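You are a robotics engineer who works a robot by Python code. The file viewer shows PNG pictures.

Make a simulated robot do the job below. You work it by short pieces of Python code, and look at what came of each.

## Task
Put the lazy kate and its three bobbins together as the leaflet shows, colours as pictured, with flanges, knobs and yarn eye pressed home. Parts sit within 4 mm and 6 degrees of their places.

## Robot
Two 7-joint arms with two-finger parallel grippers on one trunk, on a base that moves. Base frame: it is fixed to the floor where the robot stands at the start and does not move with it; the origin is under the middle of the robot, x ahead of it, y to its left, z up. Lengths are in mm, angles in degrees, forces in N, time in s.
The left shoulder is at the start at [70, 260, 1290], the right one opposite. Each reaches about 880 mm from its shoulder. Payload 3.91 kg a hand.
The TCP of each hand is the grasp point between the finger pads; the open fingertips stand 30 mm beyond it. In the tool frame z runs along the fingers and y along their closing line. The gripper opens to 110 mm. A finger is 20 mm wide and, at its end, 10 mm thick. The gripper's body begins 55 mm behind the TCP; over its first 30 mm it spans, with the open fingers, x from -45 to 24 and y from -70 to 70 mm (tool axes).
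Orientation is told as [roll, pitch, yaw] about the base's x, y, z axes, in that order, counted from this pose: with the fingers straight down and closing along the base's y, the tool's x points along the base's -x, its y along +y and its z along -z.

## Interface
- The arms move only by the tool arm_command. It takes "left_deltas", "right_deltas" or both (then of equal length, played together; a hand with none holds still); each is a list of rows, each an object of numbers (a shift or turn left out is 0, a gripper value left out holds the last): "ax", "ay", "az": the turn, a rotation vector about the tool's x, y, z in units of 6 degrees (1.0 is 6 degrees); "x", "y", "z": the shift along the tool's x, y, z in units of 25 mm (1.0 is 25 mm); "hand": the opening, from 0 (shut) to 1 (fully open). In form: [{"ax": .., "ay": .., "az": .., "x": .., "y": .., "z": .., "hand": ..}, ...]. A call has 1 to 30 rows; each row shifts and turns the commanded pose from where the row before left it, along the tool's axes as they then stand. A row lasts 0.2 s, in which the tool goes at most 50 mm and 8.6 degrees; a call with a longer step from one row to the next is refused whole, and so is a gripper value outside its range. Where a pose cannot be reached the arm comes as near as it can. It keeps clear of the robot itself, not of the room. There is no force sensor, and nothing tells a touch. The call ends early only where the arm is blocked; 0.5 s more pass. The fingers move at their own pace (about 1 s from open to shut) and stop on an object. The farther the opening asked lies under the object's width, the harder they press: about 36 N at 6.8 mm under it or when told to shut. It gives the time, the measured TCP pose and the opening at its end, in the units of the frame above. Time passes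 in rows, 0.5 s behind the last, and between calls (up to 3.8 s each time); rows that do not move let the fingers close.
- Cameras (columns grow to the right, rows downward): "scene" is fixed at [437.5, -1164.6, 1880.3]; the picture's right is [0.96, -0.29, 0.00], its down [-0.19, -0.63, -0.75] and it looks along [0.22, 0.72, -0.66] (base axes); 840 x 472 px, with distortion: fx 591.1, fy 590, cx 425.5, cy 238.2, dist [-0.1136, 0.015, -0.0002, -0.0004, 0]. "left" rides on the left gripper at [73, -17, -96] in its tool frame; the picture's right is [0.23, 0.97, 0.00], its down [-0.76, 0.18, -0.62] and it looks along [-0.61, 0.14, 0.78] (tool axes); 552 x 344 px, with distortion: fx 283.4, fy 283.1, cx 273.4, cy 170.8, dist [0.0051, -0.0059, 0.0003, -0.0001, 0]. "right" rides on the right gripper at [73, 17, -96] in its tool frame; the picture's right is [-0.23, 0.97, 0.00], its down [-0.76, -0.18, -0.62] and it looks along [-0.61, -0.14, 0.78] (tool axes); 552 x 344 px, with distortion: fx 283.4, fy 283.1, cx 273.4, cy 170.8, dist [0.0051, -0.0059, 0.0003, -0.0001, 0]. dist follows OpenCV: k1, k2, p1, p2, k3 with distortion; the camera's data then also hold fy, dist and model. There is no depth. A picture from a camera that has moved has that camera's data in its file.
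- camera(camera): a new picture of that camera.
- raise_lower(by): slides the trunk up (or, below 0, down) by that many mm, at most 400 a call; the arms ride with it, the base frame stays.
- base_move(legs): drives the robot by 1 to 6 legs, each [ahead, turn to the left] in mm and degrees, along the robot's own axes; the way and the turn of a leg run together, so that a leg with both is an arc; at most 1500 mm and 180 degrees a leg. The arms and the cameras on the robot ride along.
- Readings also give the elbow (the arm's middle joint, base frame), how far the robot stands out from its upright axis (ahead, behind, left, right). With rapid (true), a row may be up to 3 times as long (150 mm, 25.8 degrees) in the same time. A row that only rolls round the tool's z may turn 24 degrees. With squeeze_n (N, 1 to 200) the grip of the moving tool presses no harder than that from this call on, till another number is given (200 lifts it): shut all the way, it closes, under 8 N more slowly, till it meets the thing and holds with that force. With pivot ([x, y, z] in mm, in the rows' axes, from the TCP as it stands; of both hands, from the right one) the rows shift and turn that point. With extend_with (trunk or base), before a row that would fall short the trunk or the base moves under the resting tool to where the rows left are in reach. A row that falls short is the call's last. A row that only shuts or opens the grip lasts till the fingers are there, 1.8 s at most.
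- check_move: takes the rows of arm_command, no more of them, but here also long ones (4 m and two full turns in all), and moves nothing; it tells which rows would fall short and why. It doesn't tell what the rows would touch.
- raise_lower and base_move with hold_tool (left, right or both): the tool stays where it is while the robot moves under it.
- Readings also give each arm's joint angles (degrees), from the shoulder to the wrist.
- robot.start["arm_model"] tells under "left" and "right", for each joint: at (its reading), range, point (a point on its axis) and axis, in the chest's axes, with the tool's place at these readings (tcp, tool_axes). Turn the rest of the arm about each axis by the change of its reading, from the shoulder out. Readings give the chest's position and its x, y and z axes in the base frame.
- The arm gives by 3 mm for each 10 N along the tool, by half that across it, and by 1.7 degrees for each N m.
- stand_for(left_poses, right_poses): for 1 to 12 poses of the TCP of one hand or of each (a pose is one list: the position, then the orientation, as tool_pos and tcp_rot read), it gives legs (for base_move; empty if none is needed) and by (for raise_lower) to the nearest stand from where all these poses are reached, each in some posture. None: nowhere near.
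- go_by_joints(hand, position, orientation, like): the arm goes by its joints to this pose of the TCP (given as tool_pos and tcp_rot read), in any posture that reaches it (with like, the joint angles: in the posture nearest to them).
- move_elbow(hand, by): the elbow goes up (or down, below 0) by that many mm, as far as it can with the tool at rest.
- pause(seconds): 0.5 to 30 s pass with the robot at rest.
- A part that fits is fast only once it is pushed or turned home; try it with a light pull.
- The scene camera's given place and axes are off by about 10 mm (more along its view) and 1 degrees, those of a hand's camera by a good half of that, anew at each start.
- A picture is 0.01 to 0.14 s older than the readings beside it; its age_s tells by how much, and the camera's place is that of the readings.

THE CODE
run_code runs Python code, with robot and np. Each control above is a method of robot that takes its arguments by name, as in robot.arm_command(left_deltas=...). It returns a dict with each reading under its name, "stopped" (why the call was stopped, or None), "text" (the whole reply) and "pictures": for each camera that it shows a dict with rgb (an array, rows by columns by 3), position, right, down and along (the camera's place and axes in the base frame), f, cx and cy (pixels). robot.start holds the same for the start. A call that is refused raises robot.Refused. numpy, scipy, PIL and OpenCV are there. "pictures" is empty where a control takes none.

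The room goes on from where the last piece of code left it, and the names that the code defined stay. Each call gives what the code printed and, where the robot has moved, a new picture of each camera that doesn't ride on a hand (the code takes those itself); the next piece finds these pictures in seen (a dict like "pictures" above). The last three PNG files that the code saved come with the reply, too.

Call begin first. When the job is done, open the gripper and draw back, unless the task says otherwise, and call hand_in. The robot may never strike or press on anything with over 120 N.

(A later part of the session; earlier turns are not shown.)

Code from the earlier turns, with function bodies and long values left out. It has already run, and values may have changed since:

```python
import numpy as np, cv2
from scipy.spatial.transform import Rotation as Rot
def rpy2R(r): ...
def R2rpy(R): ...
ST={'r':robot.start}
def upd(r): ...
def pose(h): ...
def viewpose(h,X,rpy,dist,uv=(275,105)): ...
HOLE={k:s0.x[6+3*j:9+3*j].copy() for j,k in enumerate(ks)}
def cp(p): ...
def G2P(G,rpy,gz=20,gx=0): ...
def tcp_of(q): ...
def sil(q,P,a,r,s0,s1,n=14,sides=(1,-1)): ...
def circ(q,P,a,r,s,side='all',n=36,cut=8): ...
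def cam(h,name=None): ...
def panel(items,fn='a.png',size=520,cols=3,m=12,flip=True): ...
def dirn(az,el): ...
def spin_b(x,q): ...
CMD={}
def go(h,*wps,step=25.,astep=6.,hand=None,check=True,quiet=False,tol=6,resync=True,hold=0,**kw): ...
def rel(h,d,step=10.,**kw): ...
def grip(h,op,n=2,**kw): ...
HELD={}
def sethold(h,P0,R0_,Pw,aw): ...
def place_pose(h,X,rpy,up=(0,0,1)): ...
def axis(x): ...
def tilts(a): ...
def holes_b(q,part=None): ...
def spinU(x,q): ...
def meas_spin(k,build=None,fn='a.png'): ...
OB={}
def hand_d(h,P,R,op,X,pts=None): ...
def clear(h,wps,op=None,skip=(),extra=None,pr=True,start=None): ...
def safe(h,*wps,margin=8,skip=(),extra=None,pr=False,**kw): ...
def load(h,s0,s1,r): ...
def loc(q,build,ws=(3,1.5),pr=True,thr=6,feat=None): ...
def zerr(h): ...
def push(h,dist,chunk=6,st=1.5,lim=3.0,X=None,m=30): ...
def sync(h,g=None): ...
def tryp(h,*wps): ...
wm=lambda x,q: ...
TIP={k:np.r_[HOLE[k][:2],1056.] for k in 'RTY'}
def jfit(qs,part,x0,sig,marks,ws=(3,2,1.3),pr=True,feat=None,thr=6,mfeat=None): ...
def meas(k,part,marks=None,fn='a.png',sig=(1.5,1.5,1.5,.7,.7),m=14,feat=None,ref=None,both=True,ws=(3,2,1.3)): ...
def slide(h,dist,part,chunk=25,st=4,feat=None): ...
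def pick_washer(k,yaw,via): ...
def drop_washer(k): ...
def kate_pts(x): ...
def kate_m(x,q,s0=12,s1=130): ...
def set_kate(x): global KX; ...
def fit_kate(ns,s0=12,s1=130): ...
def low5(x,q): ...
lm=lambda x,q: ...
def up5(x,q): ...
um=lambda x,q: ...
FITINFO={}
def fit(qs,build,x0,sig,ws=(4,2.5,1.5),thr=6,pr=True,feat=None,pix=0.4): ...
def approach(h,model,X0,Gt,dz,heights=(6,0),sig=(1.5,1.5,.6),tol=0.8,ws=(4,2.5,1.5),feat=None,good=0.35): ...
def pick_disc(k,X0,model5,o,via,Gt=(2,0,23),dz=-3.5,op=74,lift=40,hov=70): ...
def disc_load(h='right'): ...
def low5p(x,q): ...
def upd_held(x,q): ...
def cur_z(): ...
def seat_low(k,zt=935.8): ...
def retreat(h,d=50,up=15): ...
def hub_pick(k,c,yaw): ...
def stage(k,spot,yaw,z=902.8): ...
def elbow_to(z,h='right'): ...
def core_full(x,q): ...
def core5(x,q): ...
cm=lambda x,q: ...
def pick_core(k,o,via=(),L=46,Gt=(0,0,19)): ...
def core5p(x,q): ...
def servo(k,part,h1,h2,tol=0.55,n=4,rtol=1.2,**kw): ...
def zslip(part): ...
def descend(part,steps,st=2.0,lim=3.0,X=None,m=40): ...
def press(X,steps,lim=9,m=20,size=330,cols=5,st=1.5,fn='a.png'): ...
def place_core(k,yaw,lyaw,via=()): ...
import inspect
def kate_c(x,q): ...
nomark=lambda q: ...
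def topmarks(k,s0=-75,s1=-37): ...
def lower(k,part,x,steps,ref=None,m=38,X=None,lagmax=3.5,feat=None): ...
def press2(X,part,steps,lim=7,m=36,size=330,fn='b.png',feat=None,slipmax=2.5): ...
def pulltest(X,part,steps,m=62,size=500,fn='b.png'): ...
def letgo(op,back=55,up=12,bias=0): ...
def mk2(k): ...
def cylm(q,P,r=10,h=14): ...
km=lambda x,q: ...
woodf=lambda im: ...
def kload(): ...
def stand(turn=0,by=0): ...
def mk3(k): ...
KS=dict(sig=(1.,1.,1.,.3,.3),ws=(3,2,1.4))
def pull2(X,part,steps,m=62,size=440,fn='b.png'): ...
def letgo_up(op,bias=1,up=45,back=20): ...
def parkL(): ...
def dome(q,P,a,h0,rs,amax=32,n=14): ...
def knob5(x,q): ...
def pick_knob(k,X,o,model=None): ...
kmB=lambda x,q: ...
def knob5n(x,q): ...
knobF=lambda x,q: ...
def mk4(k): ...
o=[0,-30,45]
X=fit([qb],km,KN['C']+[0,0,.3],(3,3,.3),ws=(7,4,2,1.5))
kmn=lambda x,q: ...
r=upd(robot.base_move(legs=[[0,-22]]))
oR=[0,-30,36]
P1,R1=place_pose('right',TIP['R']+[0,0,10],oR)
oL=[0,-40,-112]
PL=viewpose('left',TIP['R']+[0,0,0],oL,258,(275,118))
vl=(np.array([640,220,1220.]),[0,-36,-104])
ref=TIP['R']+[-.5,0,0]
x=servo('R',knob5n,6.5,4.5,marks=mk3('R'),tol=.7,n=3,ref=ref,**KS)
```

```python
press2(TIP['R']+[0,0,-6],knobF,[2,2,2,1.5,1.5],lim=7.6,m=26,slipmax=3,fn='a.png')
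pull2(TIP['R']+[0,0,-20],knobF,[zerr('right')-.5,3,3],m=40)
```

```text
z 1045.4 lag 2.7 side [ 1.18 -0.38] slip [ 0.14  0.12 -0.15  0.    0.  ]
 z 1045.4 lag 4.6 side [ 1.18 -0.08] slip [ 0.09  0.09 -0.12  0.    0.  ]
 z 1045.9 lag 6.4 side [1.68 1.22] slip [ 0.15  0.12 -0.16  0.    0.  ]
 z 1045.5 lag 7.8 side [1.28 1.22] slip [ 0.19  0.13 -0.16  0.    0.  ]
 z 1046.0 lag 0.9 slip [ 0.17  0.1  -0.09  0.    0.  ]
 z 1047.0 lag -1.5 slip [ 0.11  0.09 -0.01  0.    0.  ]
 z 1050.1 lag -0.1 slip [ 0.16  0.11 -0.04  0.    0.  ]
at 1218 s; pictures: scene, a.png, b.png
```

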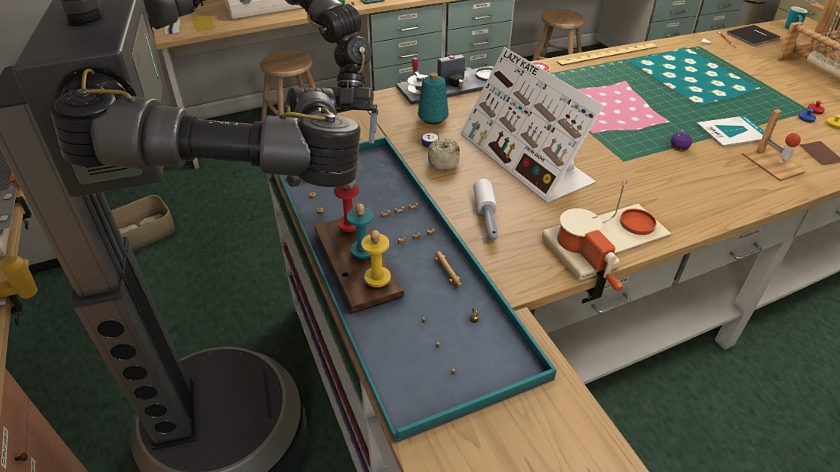

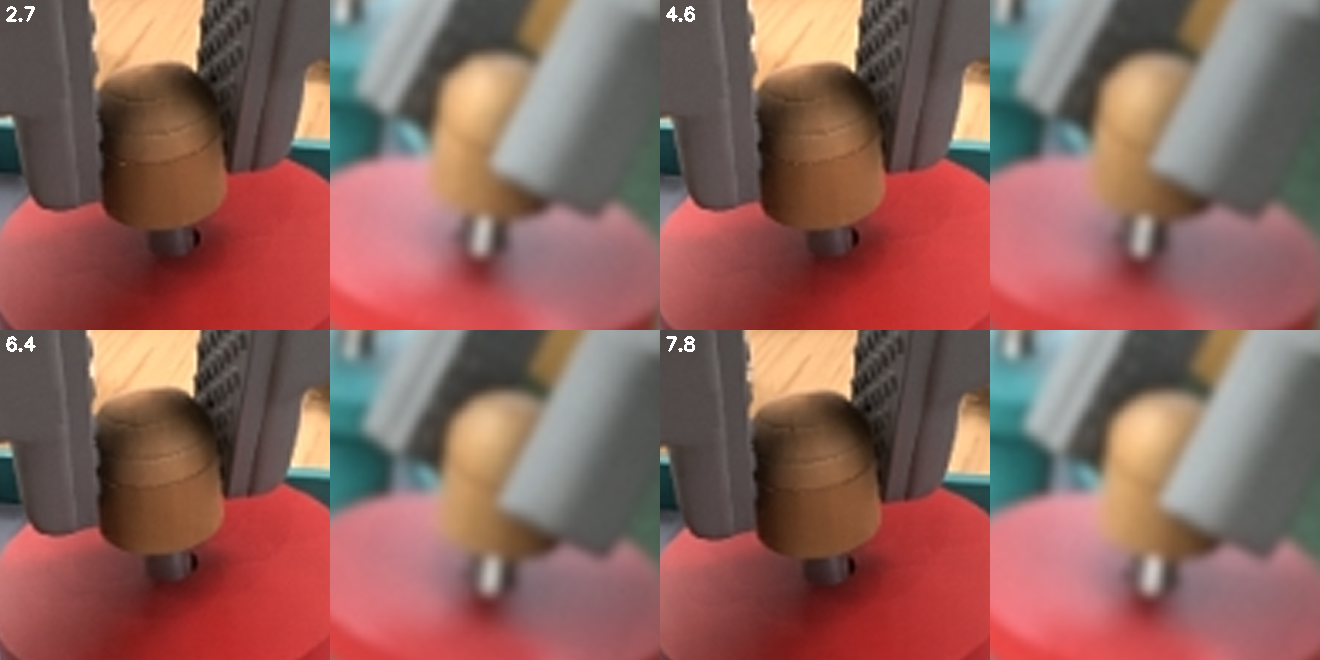

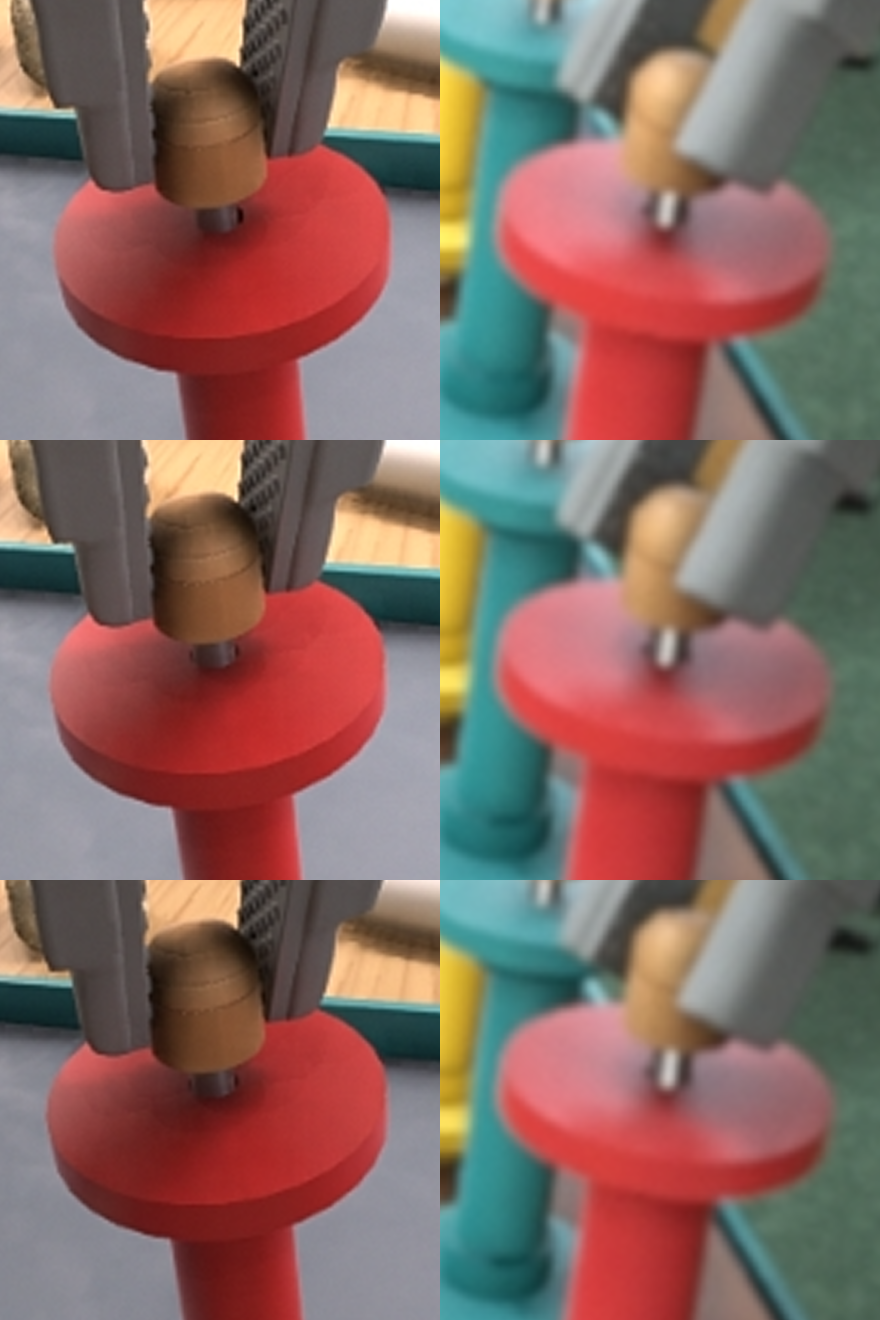

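```python
press2(TIP['R']+[0,0,-20],knobF,[3,3,2,2],lim=4.,m=40,slipmax=5)
letgo_up(38,up=35,back=40,bias=.5)
OB['knobRon']=[np.r_[TIP['R'][:2],z,10] for z in (1050,1060)]
q=cp(cam('right'));ql=cp(cam('left'))
x,Q=jfit([q,ql],knob5n,[*TIP['R'][:2],1045.5,0,0],(1,1,1.5,1,1),mk4('R'));print(x-np.r_[TIP['R'],0,0])
panel([(q,knob5n(x,q)+mk4('R')(q)) for q in Q],size=700,m=14)
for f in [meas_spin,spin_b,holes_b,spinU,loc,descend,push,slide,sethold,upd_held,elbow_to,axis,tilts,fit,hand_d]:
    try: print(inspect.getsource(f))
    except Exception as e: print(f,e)
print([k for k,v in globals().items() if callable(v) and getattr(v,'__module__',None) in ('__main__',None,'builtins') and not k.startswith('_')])
```

```text
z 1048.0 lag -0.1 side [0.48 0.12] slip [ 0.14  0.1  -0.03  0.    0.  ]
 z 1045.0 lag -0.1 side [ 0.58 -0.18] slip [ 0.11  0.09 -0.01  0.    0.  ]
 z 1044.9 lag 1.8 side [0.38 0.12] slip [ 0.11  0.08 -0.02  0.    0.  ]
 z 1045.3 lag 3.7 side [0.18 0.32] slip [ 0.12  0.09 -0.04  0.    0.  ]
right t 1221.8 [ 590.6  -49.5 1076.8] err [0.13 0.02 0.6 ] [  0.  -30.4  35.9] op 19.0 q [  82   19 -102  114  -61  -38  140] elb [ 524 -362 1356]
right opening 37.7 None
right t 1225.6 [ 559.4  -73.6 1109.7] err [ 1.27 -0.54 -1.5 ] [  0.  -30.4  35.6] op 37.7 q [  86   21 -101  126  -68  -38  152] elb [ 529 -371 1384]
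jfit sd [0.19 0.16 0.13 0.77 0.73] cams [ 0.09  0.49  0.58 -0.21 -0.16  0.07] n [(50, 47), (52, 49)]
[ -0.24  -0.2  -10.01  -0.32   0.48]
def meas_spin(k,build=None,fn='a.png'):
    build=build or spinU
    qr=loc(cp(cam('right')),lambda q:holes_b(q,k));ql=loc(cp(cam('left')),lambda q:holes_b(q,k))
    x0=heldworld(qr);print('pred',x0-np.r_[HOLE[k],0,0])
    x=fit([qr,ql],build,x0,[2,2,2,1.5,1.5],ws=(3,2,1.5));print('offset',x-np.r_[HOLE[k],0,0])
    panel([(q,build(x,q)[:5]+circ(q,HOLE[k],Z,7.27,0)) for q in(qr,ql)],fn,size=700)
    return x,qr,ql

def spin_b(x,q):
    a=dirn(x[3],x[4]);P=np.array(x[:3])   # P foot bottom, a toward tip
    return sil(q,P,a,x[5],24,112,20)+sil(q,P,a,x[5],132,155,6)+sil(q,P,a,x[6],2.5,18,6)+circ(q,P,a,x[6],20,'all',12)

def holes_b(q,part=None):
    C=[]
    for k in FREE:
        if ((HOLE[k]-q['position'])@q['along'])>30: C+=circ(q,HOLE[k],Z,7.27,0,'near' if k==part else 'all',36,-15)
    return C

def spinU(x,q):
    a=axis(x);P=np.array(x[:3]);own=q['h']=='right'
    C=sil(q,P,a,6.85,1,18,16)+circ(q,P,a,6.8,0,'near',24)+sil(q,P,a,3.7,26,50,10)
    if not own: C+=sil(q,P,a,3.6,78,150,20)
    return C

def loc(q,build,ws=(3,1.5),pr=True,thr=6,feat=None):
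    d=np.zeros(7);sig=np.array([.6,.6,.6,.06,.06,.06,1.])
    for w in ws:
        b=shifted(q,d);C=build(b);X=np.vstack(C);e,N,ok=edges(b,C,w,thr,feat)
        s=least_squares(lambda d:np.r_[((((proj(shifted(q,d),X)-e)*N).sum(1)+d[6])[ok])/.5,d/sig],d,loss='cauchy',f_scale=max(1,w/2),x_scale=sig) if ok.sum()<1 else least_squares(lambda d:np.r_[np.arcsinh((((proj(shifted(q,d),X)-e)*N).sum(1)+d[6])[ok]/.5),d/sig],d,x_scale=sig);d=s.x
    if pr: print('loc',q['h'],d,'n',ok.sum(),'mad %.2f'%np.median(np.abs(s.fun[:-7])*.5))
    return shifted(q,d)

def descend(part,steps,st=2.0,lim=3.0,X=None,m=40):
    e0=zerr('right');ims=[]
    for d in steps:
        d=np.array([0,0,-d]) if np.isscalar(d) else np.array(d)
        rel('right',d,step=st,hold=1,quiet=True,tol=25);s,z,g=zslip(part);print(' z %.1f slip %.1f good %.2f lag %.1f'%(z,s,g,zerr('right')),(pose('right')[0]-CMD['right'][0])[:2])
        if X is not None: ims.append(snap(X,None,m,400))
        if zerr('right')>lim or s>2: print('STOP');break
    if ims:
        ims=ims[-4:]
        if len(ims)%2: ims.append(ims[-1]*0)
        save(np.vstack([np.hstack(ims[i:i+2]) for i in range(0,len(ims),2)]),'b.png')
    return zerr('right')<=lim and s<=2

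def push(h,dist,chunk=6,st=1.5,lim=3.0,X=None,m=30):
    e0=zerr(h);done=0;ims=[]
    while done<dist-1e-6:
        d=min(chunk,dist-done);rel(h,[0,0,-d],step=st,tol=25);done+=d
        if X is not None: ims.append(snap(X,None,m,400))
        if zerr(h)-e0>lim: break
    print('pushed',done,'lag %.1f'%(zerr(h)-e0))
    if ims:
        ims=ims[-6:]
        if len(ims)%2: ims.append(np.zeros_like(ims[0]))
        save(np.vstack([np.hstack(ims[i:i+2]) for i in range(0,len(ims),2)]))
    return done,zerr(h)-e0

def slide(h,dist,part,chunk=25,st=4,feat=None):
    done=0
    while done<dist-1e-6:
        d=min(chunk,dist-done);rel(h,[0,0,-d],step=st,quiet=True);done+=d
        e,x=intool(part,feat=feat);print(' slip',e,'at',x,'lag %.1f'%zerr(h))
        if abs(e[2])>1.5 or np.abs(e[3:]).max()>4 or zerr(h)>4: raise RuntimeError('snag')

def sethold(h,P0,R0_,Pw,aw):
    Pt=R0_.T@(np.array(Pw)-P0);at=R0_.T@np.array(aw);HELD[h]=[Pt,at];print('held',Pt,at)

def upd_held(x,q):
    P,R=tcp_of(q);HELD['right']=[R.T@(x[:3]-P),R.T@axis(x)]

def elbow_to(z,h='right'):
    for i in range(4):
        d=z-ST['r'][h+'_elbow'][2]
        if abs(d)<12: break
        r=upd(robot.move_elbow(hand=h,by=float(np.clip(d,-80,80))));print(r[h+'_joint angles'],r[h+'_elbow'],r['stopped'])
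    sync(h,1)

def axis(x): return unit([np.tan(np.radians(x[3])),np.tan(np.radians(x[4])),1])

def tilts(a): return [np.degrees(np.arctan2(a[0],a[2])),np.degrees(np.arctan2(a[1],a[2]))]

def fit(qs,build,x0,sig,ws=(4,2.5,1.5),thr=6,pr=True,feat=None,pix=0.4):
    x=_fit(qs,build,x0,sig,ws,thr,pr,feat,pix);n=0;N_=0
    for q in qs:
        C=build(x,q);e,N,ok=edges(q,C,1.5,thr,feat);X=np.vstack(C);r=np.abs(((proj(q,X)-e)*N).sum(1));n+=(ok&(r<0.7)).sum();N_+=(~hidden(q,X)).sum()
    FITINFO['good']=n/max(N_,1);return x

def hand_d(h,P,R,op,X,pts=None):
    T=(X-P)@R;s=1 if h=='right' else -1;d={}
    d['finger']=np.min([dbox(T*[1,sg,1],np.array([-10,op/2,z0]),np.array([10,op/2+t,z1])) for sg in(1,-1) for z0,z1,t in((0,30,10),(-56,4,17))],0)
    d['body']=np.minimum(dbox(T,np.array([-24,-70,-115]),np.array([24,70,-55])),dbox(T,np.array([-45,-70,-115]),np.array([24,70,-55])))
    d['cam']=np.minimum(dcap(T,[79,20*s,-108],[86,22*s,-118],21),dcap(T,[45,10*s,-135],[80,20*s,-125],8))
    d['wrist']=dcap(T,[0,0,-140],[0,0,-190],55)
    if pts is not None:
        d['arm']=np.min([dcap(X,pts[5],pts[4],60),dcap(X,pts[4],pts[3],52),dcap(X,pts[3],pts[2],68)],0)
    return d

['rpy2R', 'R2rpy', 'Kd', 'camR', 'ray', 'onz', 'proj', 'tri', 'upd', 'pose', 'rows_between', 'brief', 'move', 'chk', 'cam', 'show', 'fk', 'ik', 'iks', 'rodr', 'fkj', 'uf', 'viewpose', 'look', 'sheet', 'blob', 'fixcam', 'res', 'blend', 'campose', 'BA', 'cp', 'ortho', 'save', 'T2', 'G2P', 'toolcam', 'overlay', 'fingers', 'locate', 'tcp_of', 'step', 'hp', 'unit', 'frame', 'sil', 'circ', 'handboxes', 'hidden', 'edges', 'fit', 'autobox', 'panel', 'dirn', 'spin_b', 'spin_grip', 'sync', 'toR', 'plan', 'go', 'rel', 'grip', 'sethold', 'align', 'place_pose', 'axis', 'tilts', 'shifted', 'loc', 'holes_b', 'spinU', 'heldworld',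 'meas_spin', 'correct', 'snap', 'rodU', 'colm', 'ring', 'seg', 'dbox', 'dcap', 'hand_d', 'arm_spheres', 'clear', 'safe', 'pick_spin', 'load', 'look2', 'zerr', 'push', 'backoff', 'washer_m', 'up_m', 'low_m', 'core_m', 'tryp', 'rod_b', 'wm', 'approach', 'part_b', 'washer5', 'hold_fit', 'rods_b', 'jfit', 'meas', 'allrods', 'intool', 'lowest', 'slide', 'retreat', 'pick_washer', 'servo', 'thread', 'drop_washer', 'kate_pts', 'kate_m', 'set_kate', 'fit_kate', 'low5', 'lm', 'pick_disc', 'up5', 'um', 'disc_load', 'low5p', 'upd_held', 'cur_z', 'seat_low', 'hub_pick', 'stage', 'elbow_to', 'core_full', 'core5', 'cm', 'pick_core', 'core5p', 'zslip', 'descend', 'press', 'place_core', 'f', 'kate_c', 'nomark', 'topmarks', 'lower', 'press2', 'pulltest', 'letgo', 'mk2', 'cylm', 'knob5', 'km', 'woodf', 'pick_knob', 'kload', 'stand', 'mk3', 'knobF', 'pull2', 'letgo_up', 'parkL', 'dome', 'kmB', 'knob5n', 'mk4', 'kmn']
at 1226 s; pictures: scene, b.png, a.png
```

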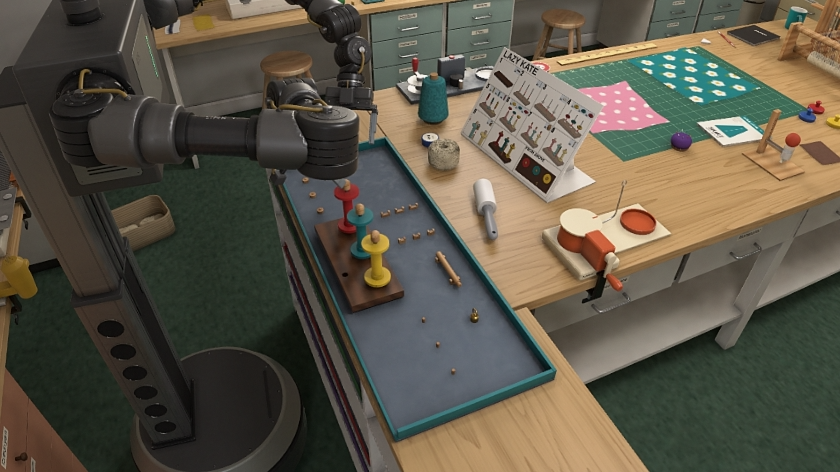

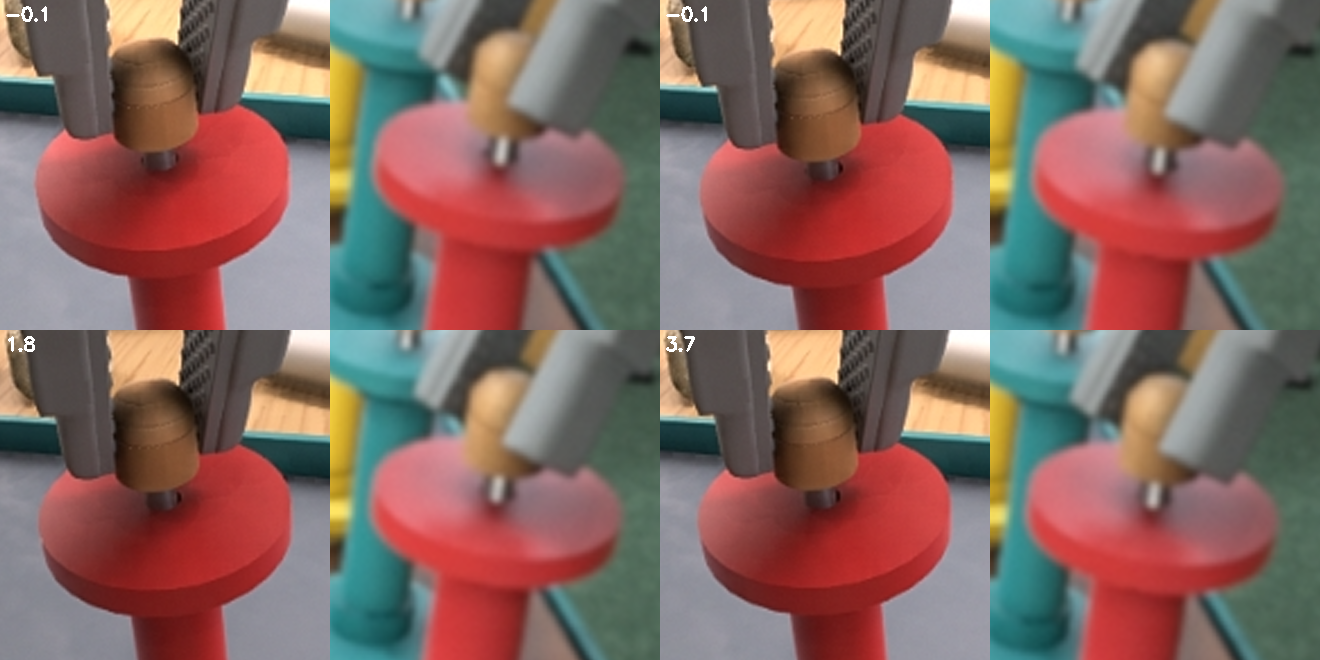

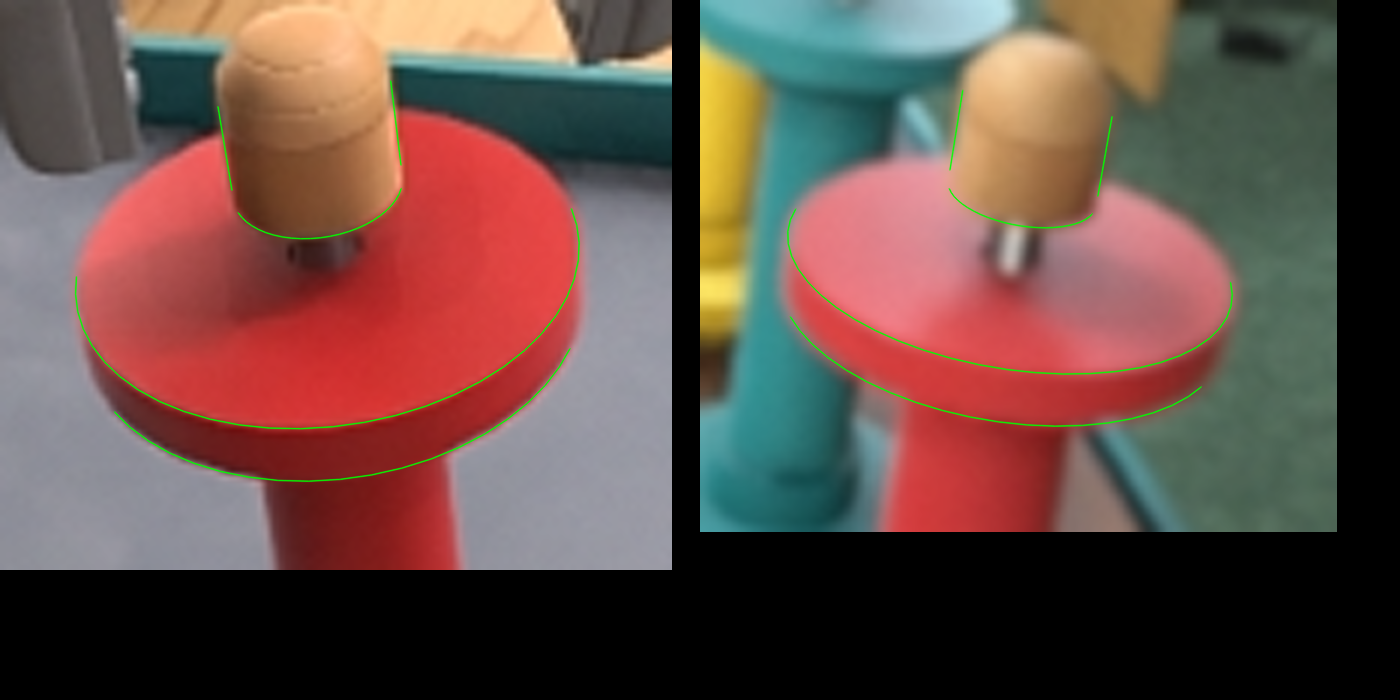

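```python
parkL()
safe('right',(CMD['right'][0]+[-10,-20,35],None),(np.array([540,-240,1140.]),[0,-35,42]),step=16,pr=True,hand=36)
for t,yaw in ((-48,60),(-48,45),(-48,30),(-48,75)):
    o=[0,t,yaw];Pg=G2P(HOLE['P']+[0,0,45],o,22,0)
    print(t,yaw,Pg,tryp('right',(Pg+[-10,-10,110],o),(Pg,o)))
    clear('right',[(Pg+[-10,-10,110],o),(Pg,o)],op=34)
```

```text
left t 1230.1 [ 558.9  420.5 1300.9] err [-1.1  0.5  0.9] [  0.3 -30.4 -90.1] op 110.1 q [ 128   70 -118  101  -76   39   37] elb [ 314  601 1510]
  clr finger:44(knobRon) body:103(knobTon) cam:170(knobTon) wrist:150(knobTon) arm:192(knobTon)
  clr finger:57(knobTon) body:126(knobYon) cam:191(knobTon) wrist:173(knobTon) arm:216(knobTon)
right t 1233.3 [ 540.5 -239.9 1138.6] err [ 0.5  0.1 -1.4] [ -0.1 -34.7  41.9] op 35.9 q [ 79  59 -92 136 -53 -29 111] elb [ 378 -573 1384]
-48 60 [ 543.56 -215.25  975.59] every row is in reach
  clr finger:37(upYon) body:83(knobYon) cam:152(upYon) wrist:131(knobYon) arm:172(knobYon)
  clr finger:20(upYon) body:4(upYon) cam:85(rim) wrist:63(upYon) arm:99(upYon)
-48 45 [ 540.17 -212.65  975.59] every row is in reach
  clr finger:39(upYon) body:98(knobYon) cam:168(upYon) wrist:144(knobYon) arm:186(knobYon)
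  clr finger:24(upYon) body:19(upYon) cam:101(rim) wrist:79(upYon) arm:116(upYon)
-48 30 [ 537.57 -209.27  975.59] every row is in reach
  clr finger:43(upYon) body:112(knobYon) cam:179(upYon) wrist:155(knobYon) arm:197(knobYon)
  clr finger:25(upYon) body:36(upYon) cam:112(rim) wrist:93(upYon) arm:131(upYon)
-48 75 [ 547.5  -216.89  975.59] every row is in reach
  clr finger:36(upYon) body:67(knobYon) cam:136(upYon) wrist:117(knobYon) arm:157(knobYon)
  clr finger:16(upYon) body:-8(upYon) cam:70(rim) wrist:45(upYon) arm:82(upYon)
at 1233 s; pictures: scene
```

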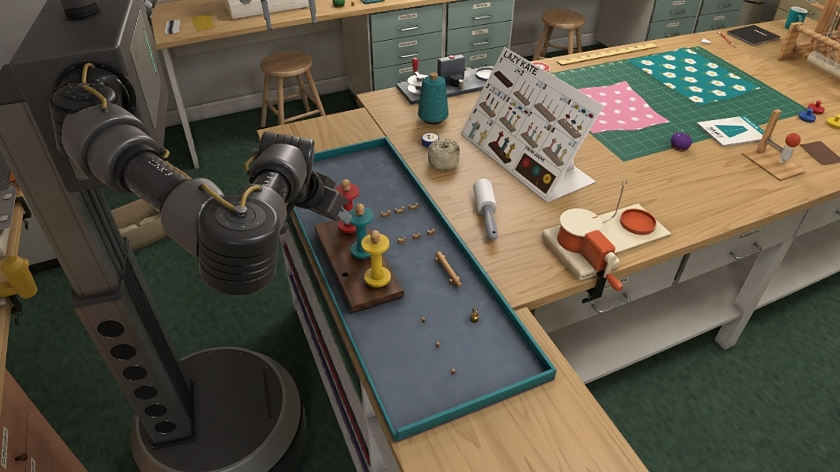

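```python
safe('right',(np.array([580,-300,1160.]),[0,-35,45]),(np.array([700,-320,1160.]),[0,-35,55]),(np.array([770,-290,1110.]),[0,-35,72]),step=16,pr=True,hand=36)
stand(15,-185)
o=[0,-41,90];Ph=np.array([795,-275,1030.])
print(tryp('right',(Ph,o)))
safe('right',(Ph,o),step=12,astep=4,hold=2,pr=True)
q1=cp(cam('right','post1'))
def post_b(x,q):
    P=np.array(x[:3]);a=dirn(x[3],x[4]);L=x[5];r=x[6]
    return sil(q,P,a,r,3,12,5)+sil(q,P,a,r,32,L-36,24)+sil(q,P,a,r,L-20,L-12,4)+circ(q,P,a,r,0,'all',16)+circ(q,P,a,x[7],L,'all',16)+sil(q,P,a,x[7],L-8,L-1,5)
PX0=[786.5,-177.4,903,-83.3,0,121,6.9,5.]
panel([(q1,post_b(PX0,q1))],size=1000,m=20)
```

```text
clr finger:62(knobYon) body:145(knobYon) cam:201(knobYon) wrist:179(knobYon) arm:224(knobYon)
  clr finger:70(knobYon) body:142(knobYon) cam:187(knobYon) wrist:186(knobYon) arm:230(knobYon)
  clr finger:97(knobYon) body:118(knobYon) cam:173(upYon) wrist:175(knobYon) arm:209(knobYon)
right t 1237.6 [ 771.5 -289.6 1111.4] err [1.5 0.4 1.4] [  0.2 -35.2  71.9] op 35.9 q [ 83  36 -98  59 -52  28  47] elb [ 486 -464 1390]
[100.5, -0.9, 14.0] [99.0, -1.8, 1247.5] [771.7, -289.3, 1113.3] [0.0, -35.0, 72.2] [433.7, 523.4, 1303.3] [100.4, 63.8, -86.9, 81.5, -74.5, 24.3, 56.5] [497.8, -507.0, 1285.0]
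every row is in reach
  clr finger:92(post) body:100(upYon) cam:114(eye) wrist:155(upYon) arm:186(eye)
right t 1246.0 [ 796.9 -274.2 1029.5] err [ 1.9  0.8 -0.5] [  0.2 -41.   89.9] op 35.9 q [ 93  53 -96  58 -71  42  26] elb [ 545 -449 1255]
at 1246 s; pictures: scene, a.png
```

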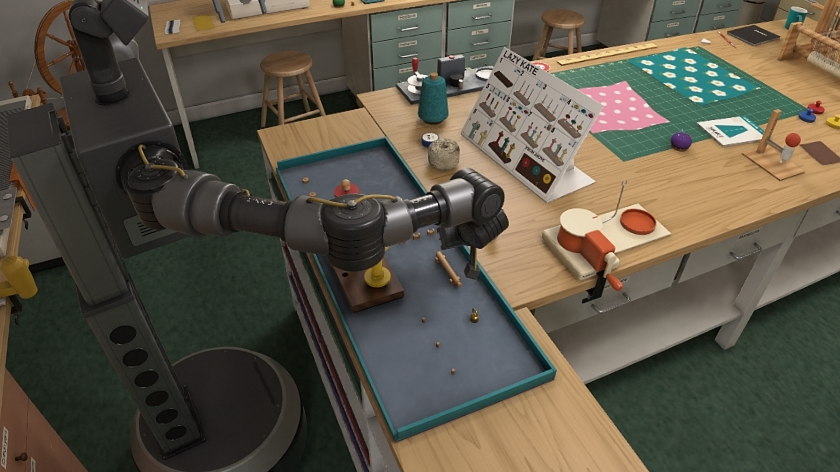

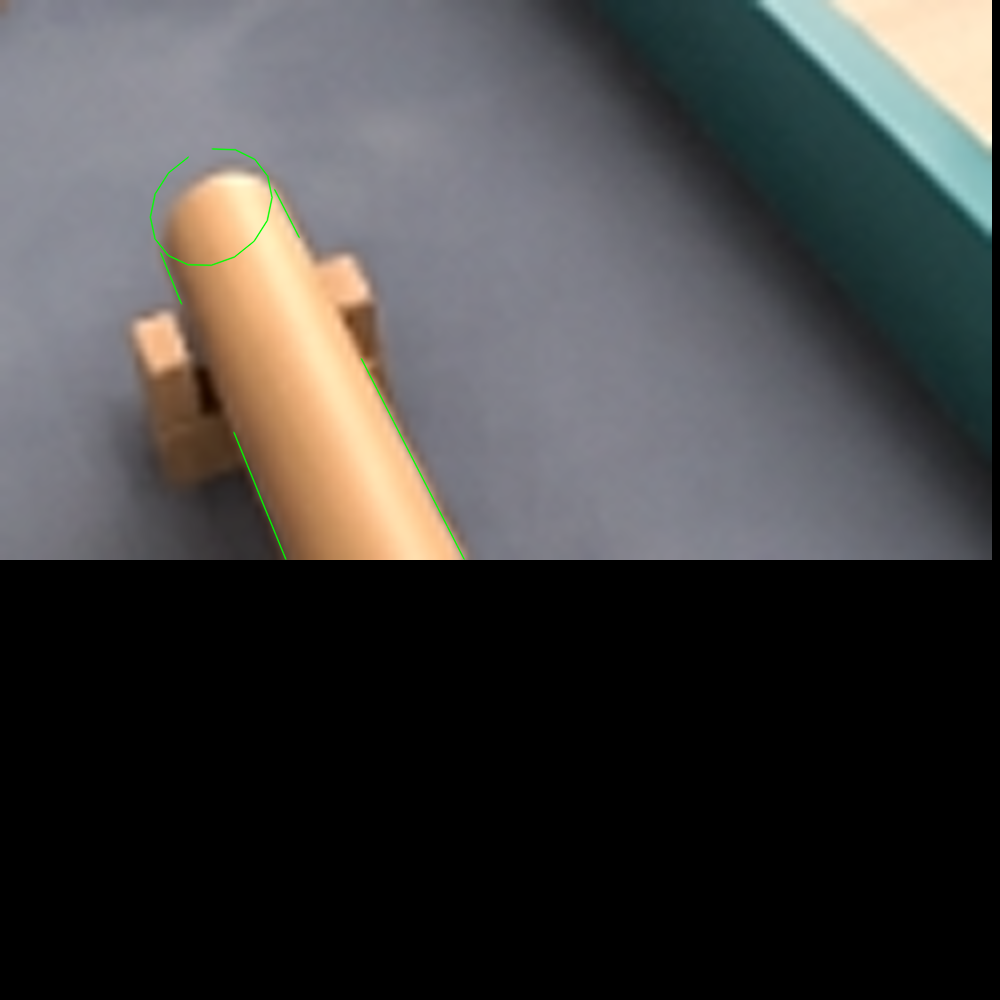

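```python
Rz=lambda a:Rot.from_euler('z',a,degrees=True).as_matrix()
sync('right');P,R=CMD['right']
oP=[0,41,-83.3];G=np.array([786.5,-179.5,902.6])+dirn(-83.3,0)*62;Pg=G2P(G,oP,22)
for s in (1,-1):
    w=[(P,R@Rz(s*90)),(P,R@Rz(s*179))]
    print(s,tryp('right',*w),'|',tryp('right',*w,(Pg+[0,0,60],oP),(Pg,oP)))
    clear('right',w+[(Pg+[0,0,60],oP),(Pg,oP)],skip=['post'])
print(ST['r']['text'][-600:])
```

```text
1 right hand would fall short: row 24, 25, 26 (row 24: joint 5, 7 at its end (1 is at the shoulder); short by 1.0 mm and 7.0 degrees; another posture of the arm reaches the | right hand would fall short: row 24, 25, 26 (row 24: joint 5, 7 at its end (1 is at the shoulder); short by 1.0 mm and 7.0 degrees; another posture of the arm reaches the
  clr finger:89(rim) body:98(eye) cam:112(upYon) wrist:154(eye) arm:185(eye)
  clr finger:92(rim) body:91(eye) cam:114(upYon) wrist:154(eye) arm:186(eye)
  clr finger:50(rim) body:73(rim) cam:164(upYon) wrist:108(eye) arm:135(eye)
  clr finger:28(rim) body:13(rim) cam:122(rim) wrist:52(eye) arm:76(eye)
-1 every row is in reach | every row is in reach
  clr finger:92(rim) body:92(upYon) cam:110(eye) wrist:154(eye) arm:185(eye)
  clr finger:89(rim) body:91(eye) cam:164(rim) wrist:154(eye) arm:186(eye)
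  clr finger:50(rim) body:73(rim) cam:164(upYon) wrist:108(eye) arm:135(eye)
  clr finger:28(rim) body:13(rim) cam:122(rim) wrist:52(eye) arm:76(eye)
gles: [156.6, 49.3, -143.4, 85.5, -83.6, 64.6, 27.6]
left_elbow: [160.0, 565.0, 1476.9]
right_tool_pos: [796.9, -274.2, 1029.5]
right_tcp_rot: [0.2, -41.0, 89.9]
right_opening: 35.9
right_joint angles: [92.8, 53.2, -96.4, 58.2, -70.7, 41.7, 26.1]
right_elbow: [544.6, -449.0, 1255.3]
right joints allow a turn about the tool's z of: [150.0, -230.0]
trunk travel left (down, up): [-757.0, 183.0]
robot x, y, heading: [100.5, -0.9, 14.0]
stands out: [658.0, 284.0, 615.0, 616.0]
chest position: [99.1, -1.7, 1247.5]
chest axes: [[0.9692, 0.2464, -0.0002], [-0.2464, 0.9692, 0.0001], [0.0002, 0.0, 1.0]]
at 1246 s; pictures: scene
```

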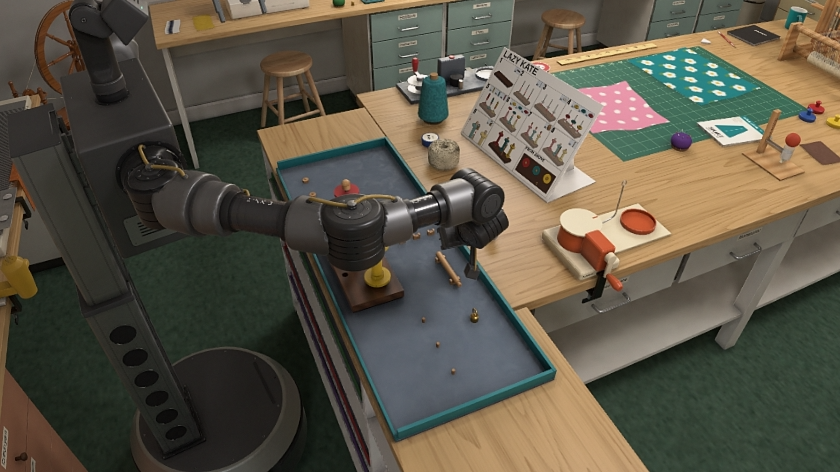

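```python
w=[(P,R@Rz(-90)),(P,R@Rz(-179))]
safe('right',*w,step=12,astep=8,hold=1)
q2=cp(cam('right','post2'))
safe('right',(Pg+[0,0,50],oP),step=10,astep=4,hold=2,hand=32)
q3=cp(cam('right','post3'))
def post_b(x,q):
    P=np.array(x[:3]);a=dirn(x[3],x[4]);L=x[5];r=x[6];toward=(q['position']-P)@a
    C=sil(q,P,a,r,3,11,5)+sil(q,P,a,r,34,L-38,24)+sil(q,P,a,r,L-18,L-12,4)
    C+=circ(q,P,a,r,0,'near' if toward>0 else 'far',24,20)
    C+=circ(q,P,a,x[7],L,'far' if toward>L else 'near',24,20)+sil(q,P,a,x[7],L-7,L-1,5)
    return C
PX=fit([q1,q2,q3,cp('kA1'),cp('kA2'),cp('kB')],post_b,[786.7,-180,903,-83.3,0,118,6.9,5.],[2,3,1,1,.3,3,.3,.5],ws=(6,4,2.5,1.5));print(PX)
panel([(q,post_b(PX,q)) for q in (q2,q3,cp('kA1'))],size=560,m=12)
```

```text
right t 1251.2 [ 796.4 -275.8 1029.3] err [ 0.87 -1.09 -0.46] [ -0.7  41.1 -91.3] op 35.9 q [ 107   54 -128   68  -40   51 -132] elb [ 535 -458 1300]
right t 1253.4 [ 795.9 -253.9  968.2] err [ 0.48  1.51 -1.  ] [  0.   40.8 -83.3] op 31.6 q [  98   49 -129   63  -35   54 -138] elb [ 559 -429 1266]
fit [ 787.29 -179.78  901.08  -83.36    0.3   119.01    6.95    4.56] sd [0.07 0.14 0.16 0.06 0.13 0.14 0.03 0.12] n [34, 100, 69, 74, 94, 21] mad 0.29
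[ 787.29 -179.78  901.08  -83.36    0.3   119.01    6.95    4.56]
at 1253 s; pictures: scene, a.png
```

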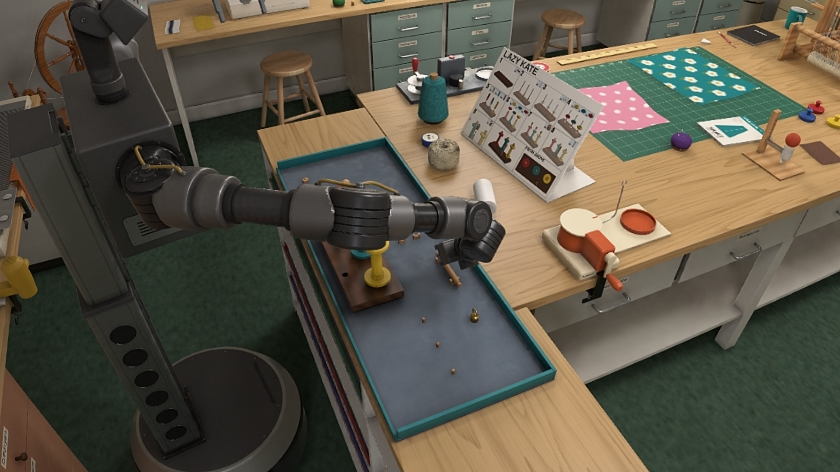

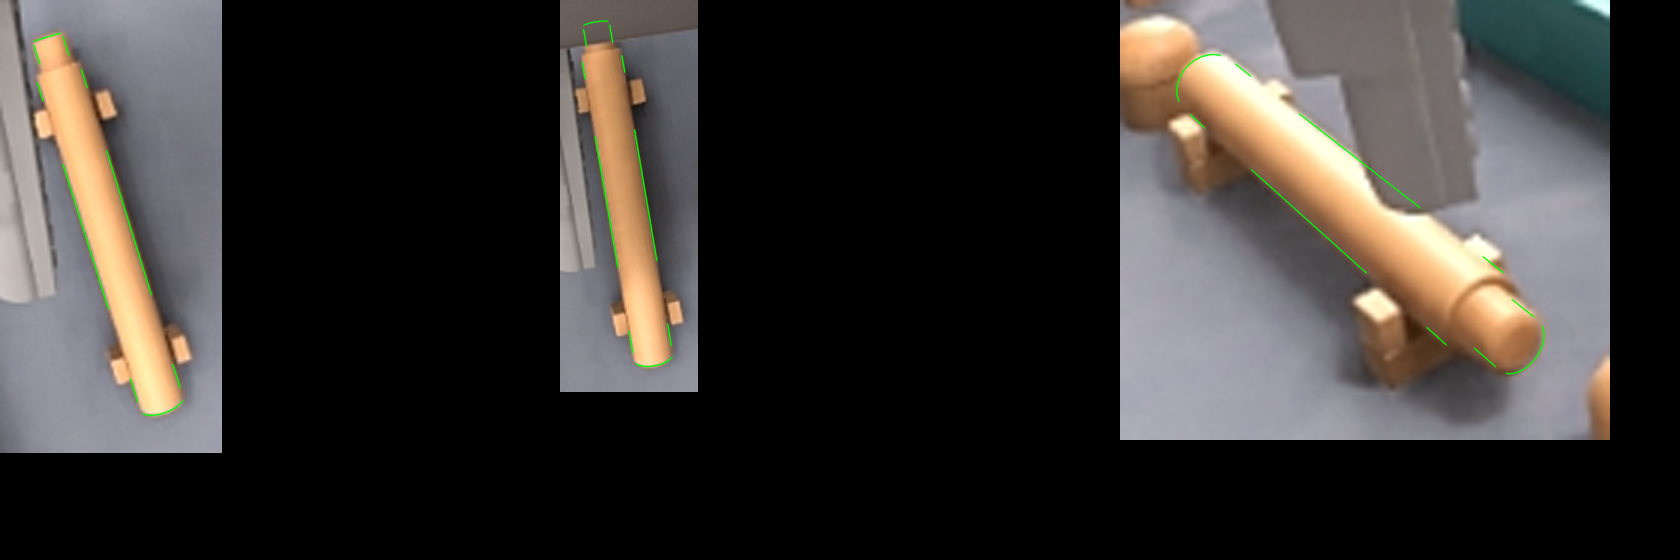

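```python
PX[4]=0;PX[2]=901.4;PX[7]=4.9
a=dirn(PX[3],0);oP=[0,41,PX[3]]
pm=lambda x,q:post_b([x[0],x[1],x[2],*PX[3:]],q)
G=np.array(PX[:3])+a*64;Pg=G2P(G,oP,22.5)
print(clear('right',[(Pg,oP)],skip=['post']))
go('right',(Pg+[0,0,20],oP),step=6,hold=2)
for hh in (8,0,0):
    q=cp(cam('right'));x=fit([q],pm,PX[:3],(1.2,1.2,.25),ws=(4,2.5,1.5),pr=False);P,R=tcp_of(q);e=x+a*64-(P+R[:,2]*22.5);print(x-PX[:3],'to go',e,FITINFO['good'])
    if hh==0 and np.linalg.norm(e)<1.: break
    rel('right',e+[0,0,hh],step=4,hold=2,quiet=True)
q0=q
grip('right',0);assert 10<ST['r']['right_opening']<16
qb=cp(cam('right','held0'));x=fit([qb],post_b,[*x,*PX[3:]],(1,1,.4,1,.3,.01,.01,.01));P0,R0_=tcp_of(qb);sethold('right',P0,R0_,x[:3],dirn(x[3],x[4]))
rel('right',[0,0,15],step=4,quiet=True);rel('right',[0,0,45],step=10,hold=1);OB.pop('post');qc=cp(cam('right'))
P,R=tcp_of(qc);Xw=P+R@HELD['right'][0];aw=R@HELD['right'][1];xx=[*Xw,np.degrees(np.arctan2(aw[1],aw[0])),np.degrees(np.arcsin(aw[2])),*PX[5:]]
panel([(qb,post_b(x,qb)),(qc,post_b(xx,qc))],size=700,m=20)
```

```text
clr finger:30(rim) body:12(rim) cam:121(rim) wrist:50(eye) arm:75(eye)
12.36816943463317
right t 1255.2 [ 796.8 -258.6  939.7] err [ 0.4  -0.58  1.32] [  0.1  40.8 -83.3] op 31.6 q [  94   48 -129   60  -32   54 -138] elb [ 562 -427 1247]
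[ 0.06 -0.71 -0.04] to go [  0.56  -0.11 -21.26] 0.9305555555555556
[-0.08 -0.53 -0.06] to go [ 0.62 -0.06 -6.72] 0.9027777777777778
[-0.17  0.26  0.04] to go [-0.12  0.03 -0.04] 0.9571428571428572
right opening 12.6 None
fit [ 787.29 -179.47  901.25  -83.62    0.05  119.01    6.94    4.9 ] sd [0.16 0.32 0.47 0.2  0.31 0.01 0.01 0.01] n [40] mad 0.15
held [48.56  0.2  64.24] [-0.76 -0.   -0.65]
right t 1261.1 [ 797.4 -257.4  977.8] err [-0.18  0.79 -0.59] [  0.   40.8 -83.4] op 12.6 q [ 100   49 -130   63  -35   55 -138] elb [ 558 -429 1275]
at 1261 s; pictures: scene, a.png
```

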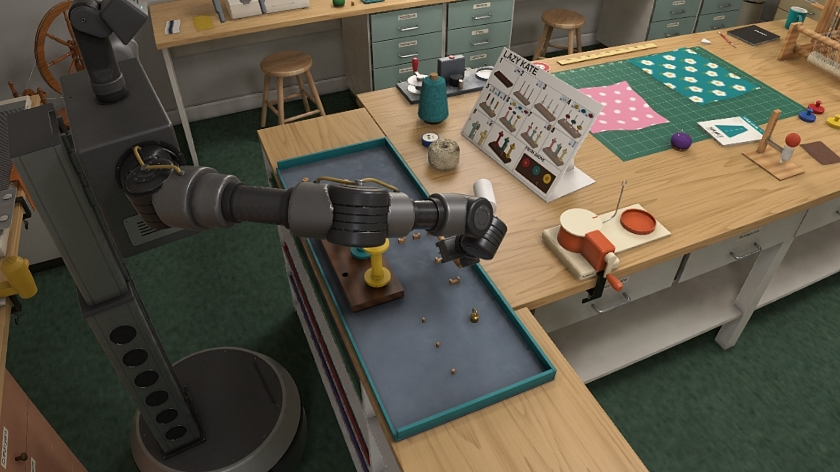

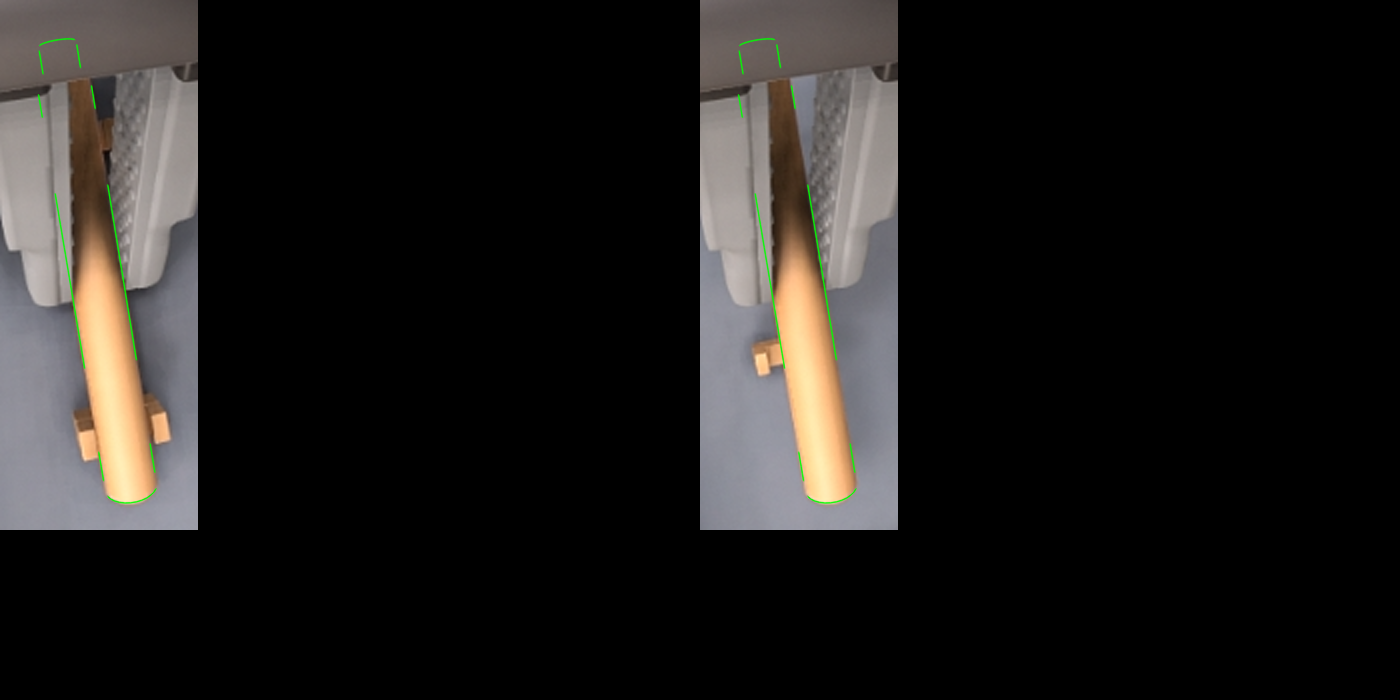

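```python
pl=lambda:load('right',7,112,7.5)
w0=(np.array([780,-290,1090.]),[0,41,-102]);R=rpy2R(w0[1]);P=w0[0]
w=[w0,(P,R@Rz(90)),(P,R@Rz(179)),(np.array([730,-340,1140.]),[0,-45,58])]
print(tryp('right',*w))
safe('right',*w,step=12,astep=7,hold=1,extra=pl(),pr=True)
stand(-15,185)
oR=[0,-49,30]
P1,R1=place_pose('right',HOLE['P']+[0,0,12],oR);print(P1,R2rpy(R1))
w=[(np.array([600,-360,1130.]),[0,-47,42]),(P1+[-25,-70,90],R1),(P1+[-5,-5,40],R1)]
print(tryp('right',*w,(P1,R1),(P1+[0,0,-40],R1)));clear('right',w+[(P1,R1)],extra=pl())
```

```text
every row is in reach
  clr finger:66(rim) body:85(rim) cam:169(upYon) wrist:118(eye) arm:146(eye) load:77(rim)
  clr finger:122(upYon) body:109(knobYon) cam:213(eye) wrist:173(knobYon) arm:206(knobYon) load:110(upYon)
  clr finger:122(upYon) body:109(knobYon) cam:173(upYon) wrist:173(knobYon) arm:206(knobYon) load:112(rim)
  clr finger:118(upYon) body:119(knobYon) cam:173(upYon) wrist:174(knobYon) arm:208(knobYon) load:111(upYon)
right t 1270.9 [ 731.1 -339.3 1140.1] err [1.1 0.7 0.1] [ -0.1 -45.   58.5] op 12.6 q [ 95  81 -78  98 -65  21  72] elb [ 409 -570 1263]
[98.9, -1.3, -0.6] [100.5, 0.6, 1430.6] [731.8, -339.1, 1139.0] [0.3, -45.2, 57.9] [558.4, 420.5, 1304.3] [75.9, 54.7, -86.4, 81.3, -42.3, 17.6, 61.0] [398.7, -555.8, 1372.4]
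[ 537.05 -209.37 1006.61] [ -0.42 -49.16  30.31]
every row is in reach
  clr finger:89(knobYon) body:134(knobYon) cam:184(upYon) wrist:186(knobYon) arm:226(knobYon) load:70(upYon)
  clr finger:68(knobYon) body:151(knobYon) cam:198(upYon) wrist:183(knobYon) arm:228(knobYon) load:47(upYon)
  clr finger:32(upYon) body:83(knobYon) cam:165(upYon) wrist:128(upYon) arm:171(upYon) load:44(upYon)
  clr finger:33(upYon) body:54(upYon) cam:132(rim) wrist:104(upYon) arm:145(upYon) load:12(kate)
at 1278 s; pictures: scene
```

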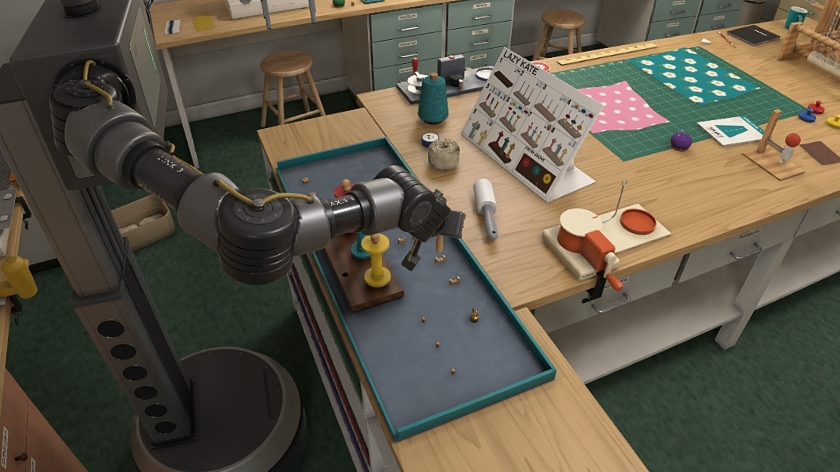

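```python
safe('right',*w,step=14,astep=5,hold=1,extra=pl())
for t,yaw,dist in ((-30,-80,290),(-30,-68,290),(-30,-58,280),(-35,-65,290),(-25,-75,290)):
    oL=[0,t,yaw];PL=viewpose('left',HOLE['P']+[0,0,15],oL,dist,(275,100));vl=(np.array([500,150,1200.]),[0,-30,-80])
    print(t,yaw,PL,tryp('left',vl,(PL+[0,20,70],oL),(PL,oL)));clear('left',[vl,(PL+[0,20,70],oL),(PL,oL)],op=60)
```

```text
right t 1283.1 [ 534.2 -215.6 1048.8] err [ 2.15 -1.23  2.19] [ -0.3 -48.9  30.4] op 12.6 q [ 43  59 -90 130   2 -49  66] elb [ 316 -568 1267]
-30 -80 [ 517.6   -82.73 1054.98] every row is in reach
  clr finger:212(knobRon) body:278(knobRon) cam:318(rim) wrist:323(knobRon) arm:365(knobRon)
  clr finger:46(knobRon) body:101(knobRon) cam:166(knobRon) wrist:149(knobRon) arm:191(knobRon)
  clr finger:17(upRon) body:32(knobRon) cam:116(upRon) wrist:87(knobRon) arm:125(knobRon)
-30 -68 [ 493.74  -92.42 1054.98] every row is in reach
  clr finger:212(knobRon) body:278(knobRon) cam:318(rim) wrist:323(knobRon) arm:365(knobRon)
  clr finger:55(other) body:93(other) cam:189(other) wrist:143(other) arm:183(other)
  clr finger:41(upRon) body:45(other) cam:146(upRon) wrist:92(other) arm:127(other)
-30 -58 [ 480.85 -110.44 1049.13] every row is in reach
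  clr finger:212(knobRon) body:278(knobRon) cam:318(rim) wrist:323(knobRon) arm:365(knobRon)
  clr finger:35(other) body:73(other) cam:166(other) wrist:122(other) arm:163(other)
  clr finger:36(other) body:25(other) cam:140(other) wrist:71(other) arm:106(other)
-35 -65 [ 483.76  -86.22 1043.83] every row is in reach
  clr finger:212(knobRon) body:278(knobRon) cam:318(rim) wrist:323(knobRon) arm:365(knobRon)
  clr finger:60(other) body:96(other) cam:192(upRon) wrist:146(other) arm:186(other)
  clr finger:46(upRon) body:57(other) cam:155(upRon) wrist:102(other) arm:135(other)
-25 -75 [ 510.34  -97.06 1065.18] every row is in reach
  clr finger:212(knobRon) body:278(knobRon) cam:318(rim) wrist:323(knobRon) arm:365(knobRon)
  clr finger:55(other) body:93(other) cam:180(knobRon) wrist:144(other) arm:184(other)
  clr finger:34(upRon) body:39(other) cam:131(upRon) wrist:88(other) arm:124(other)
at 1283 s; pictures: scene
```

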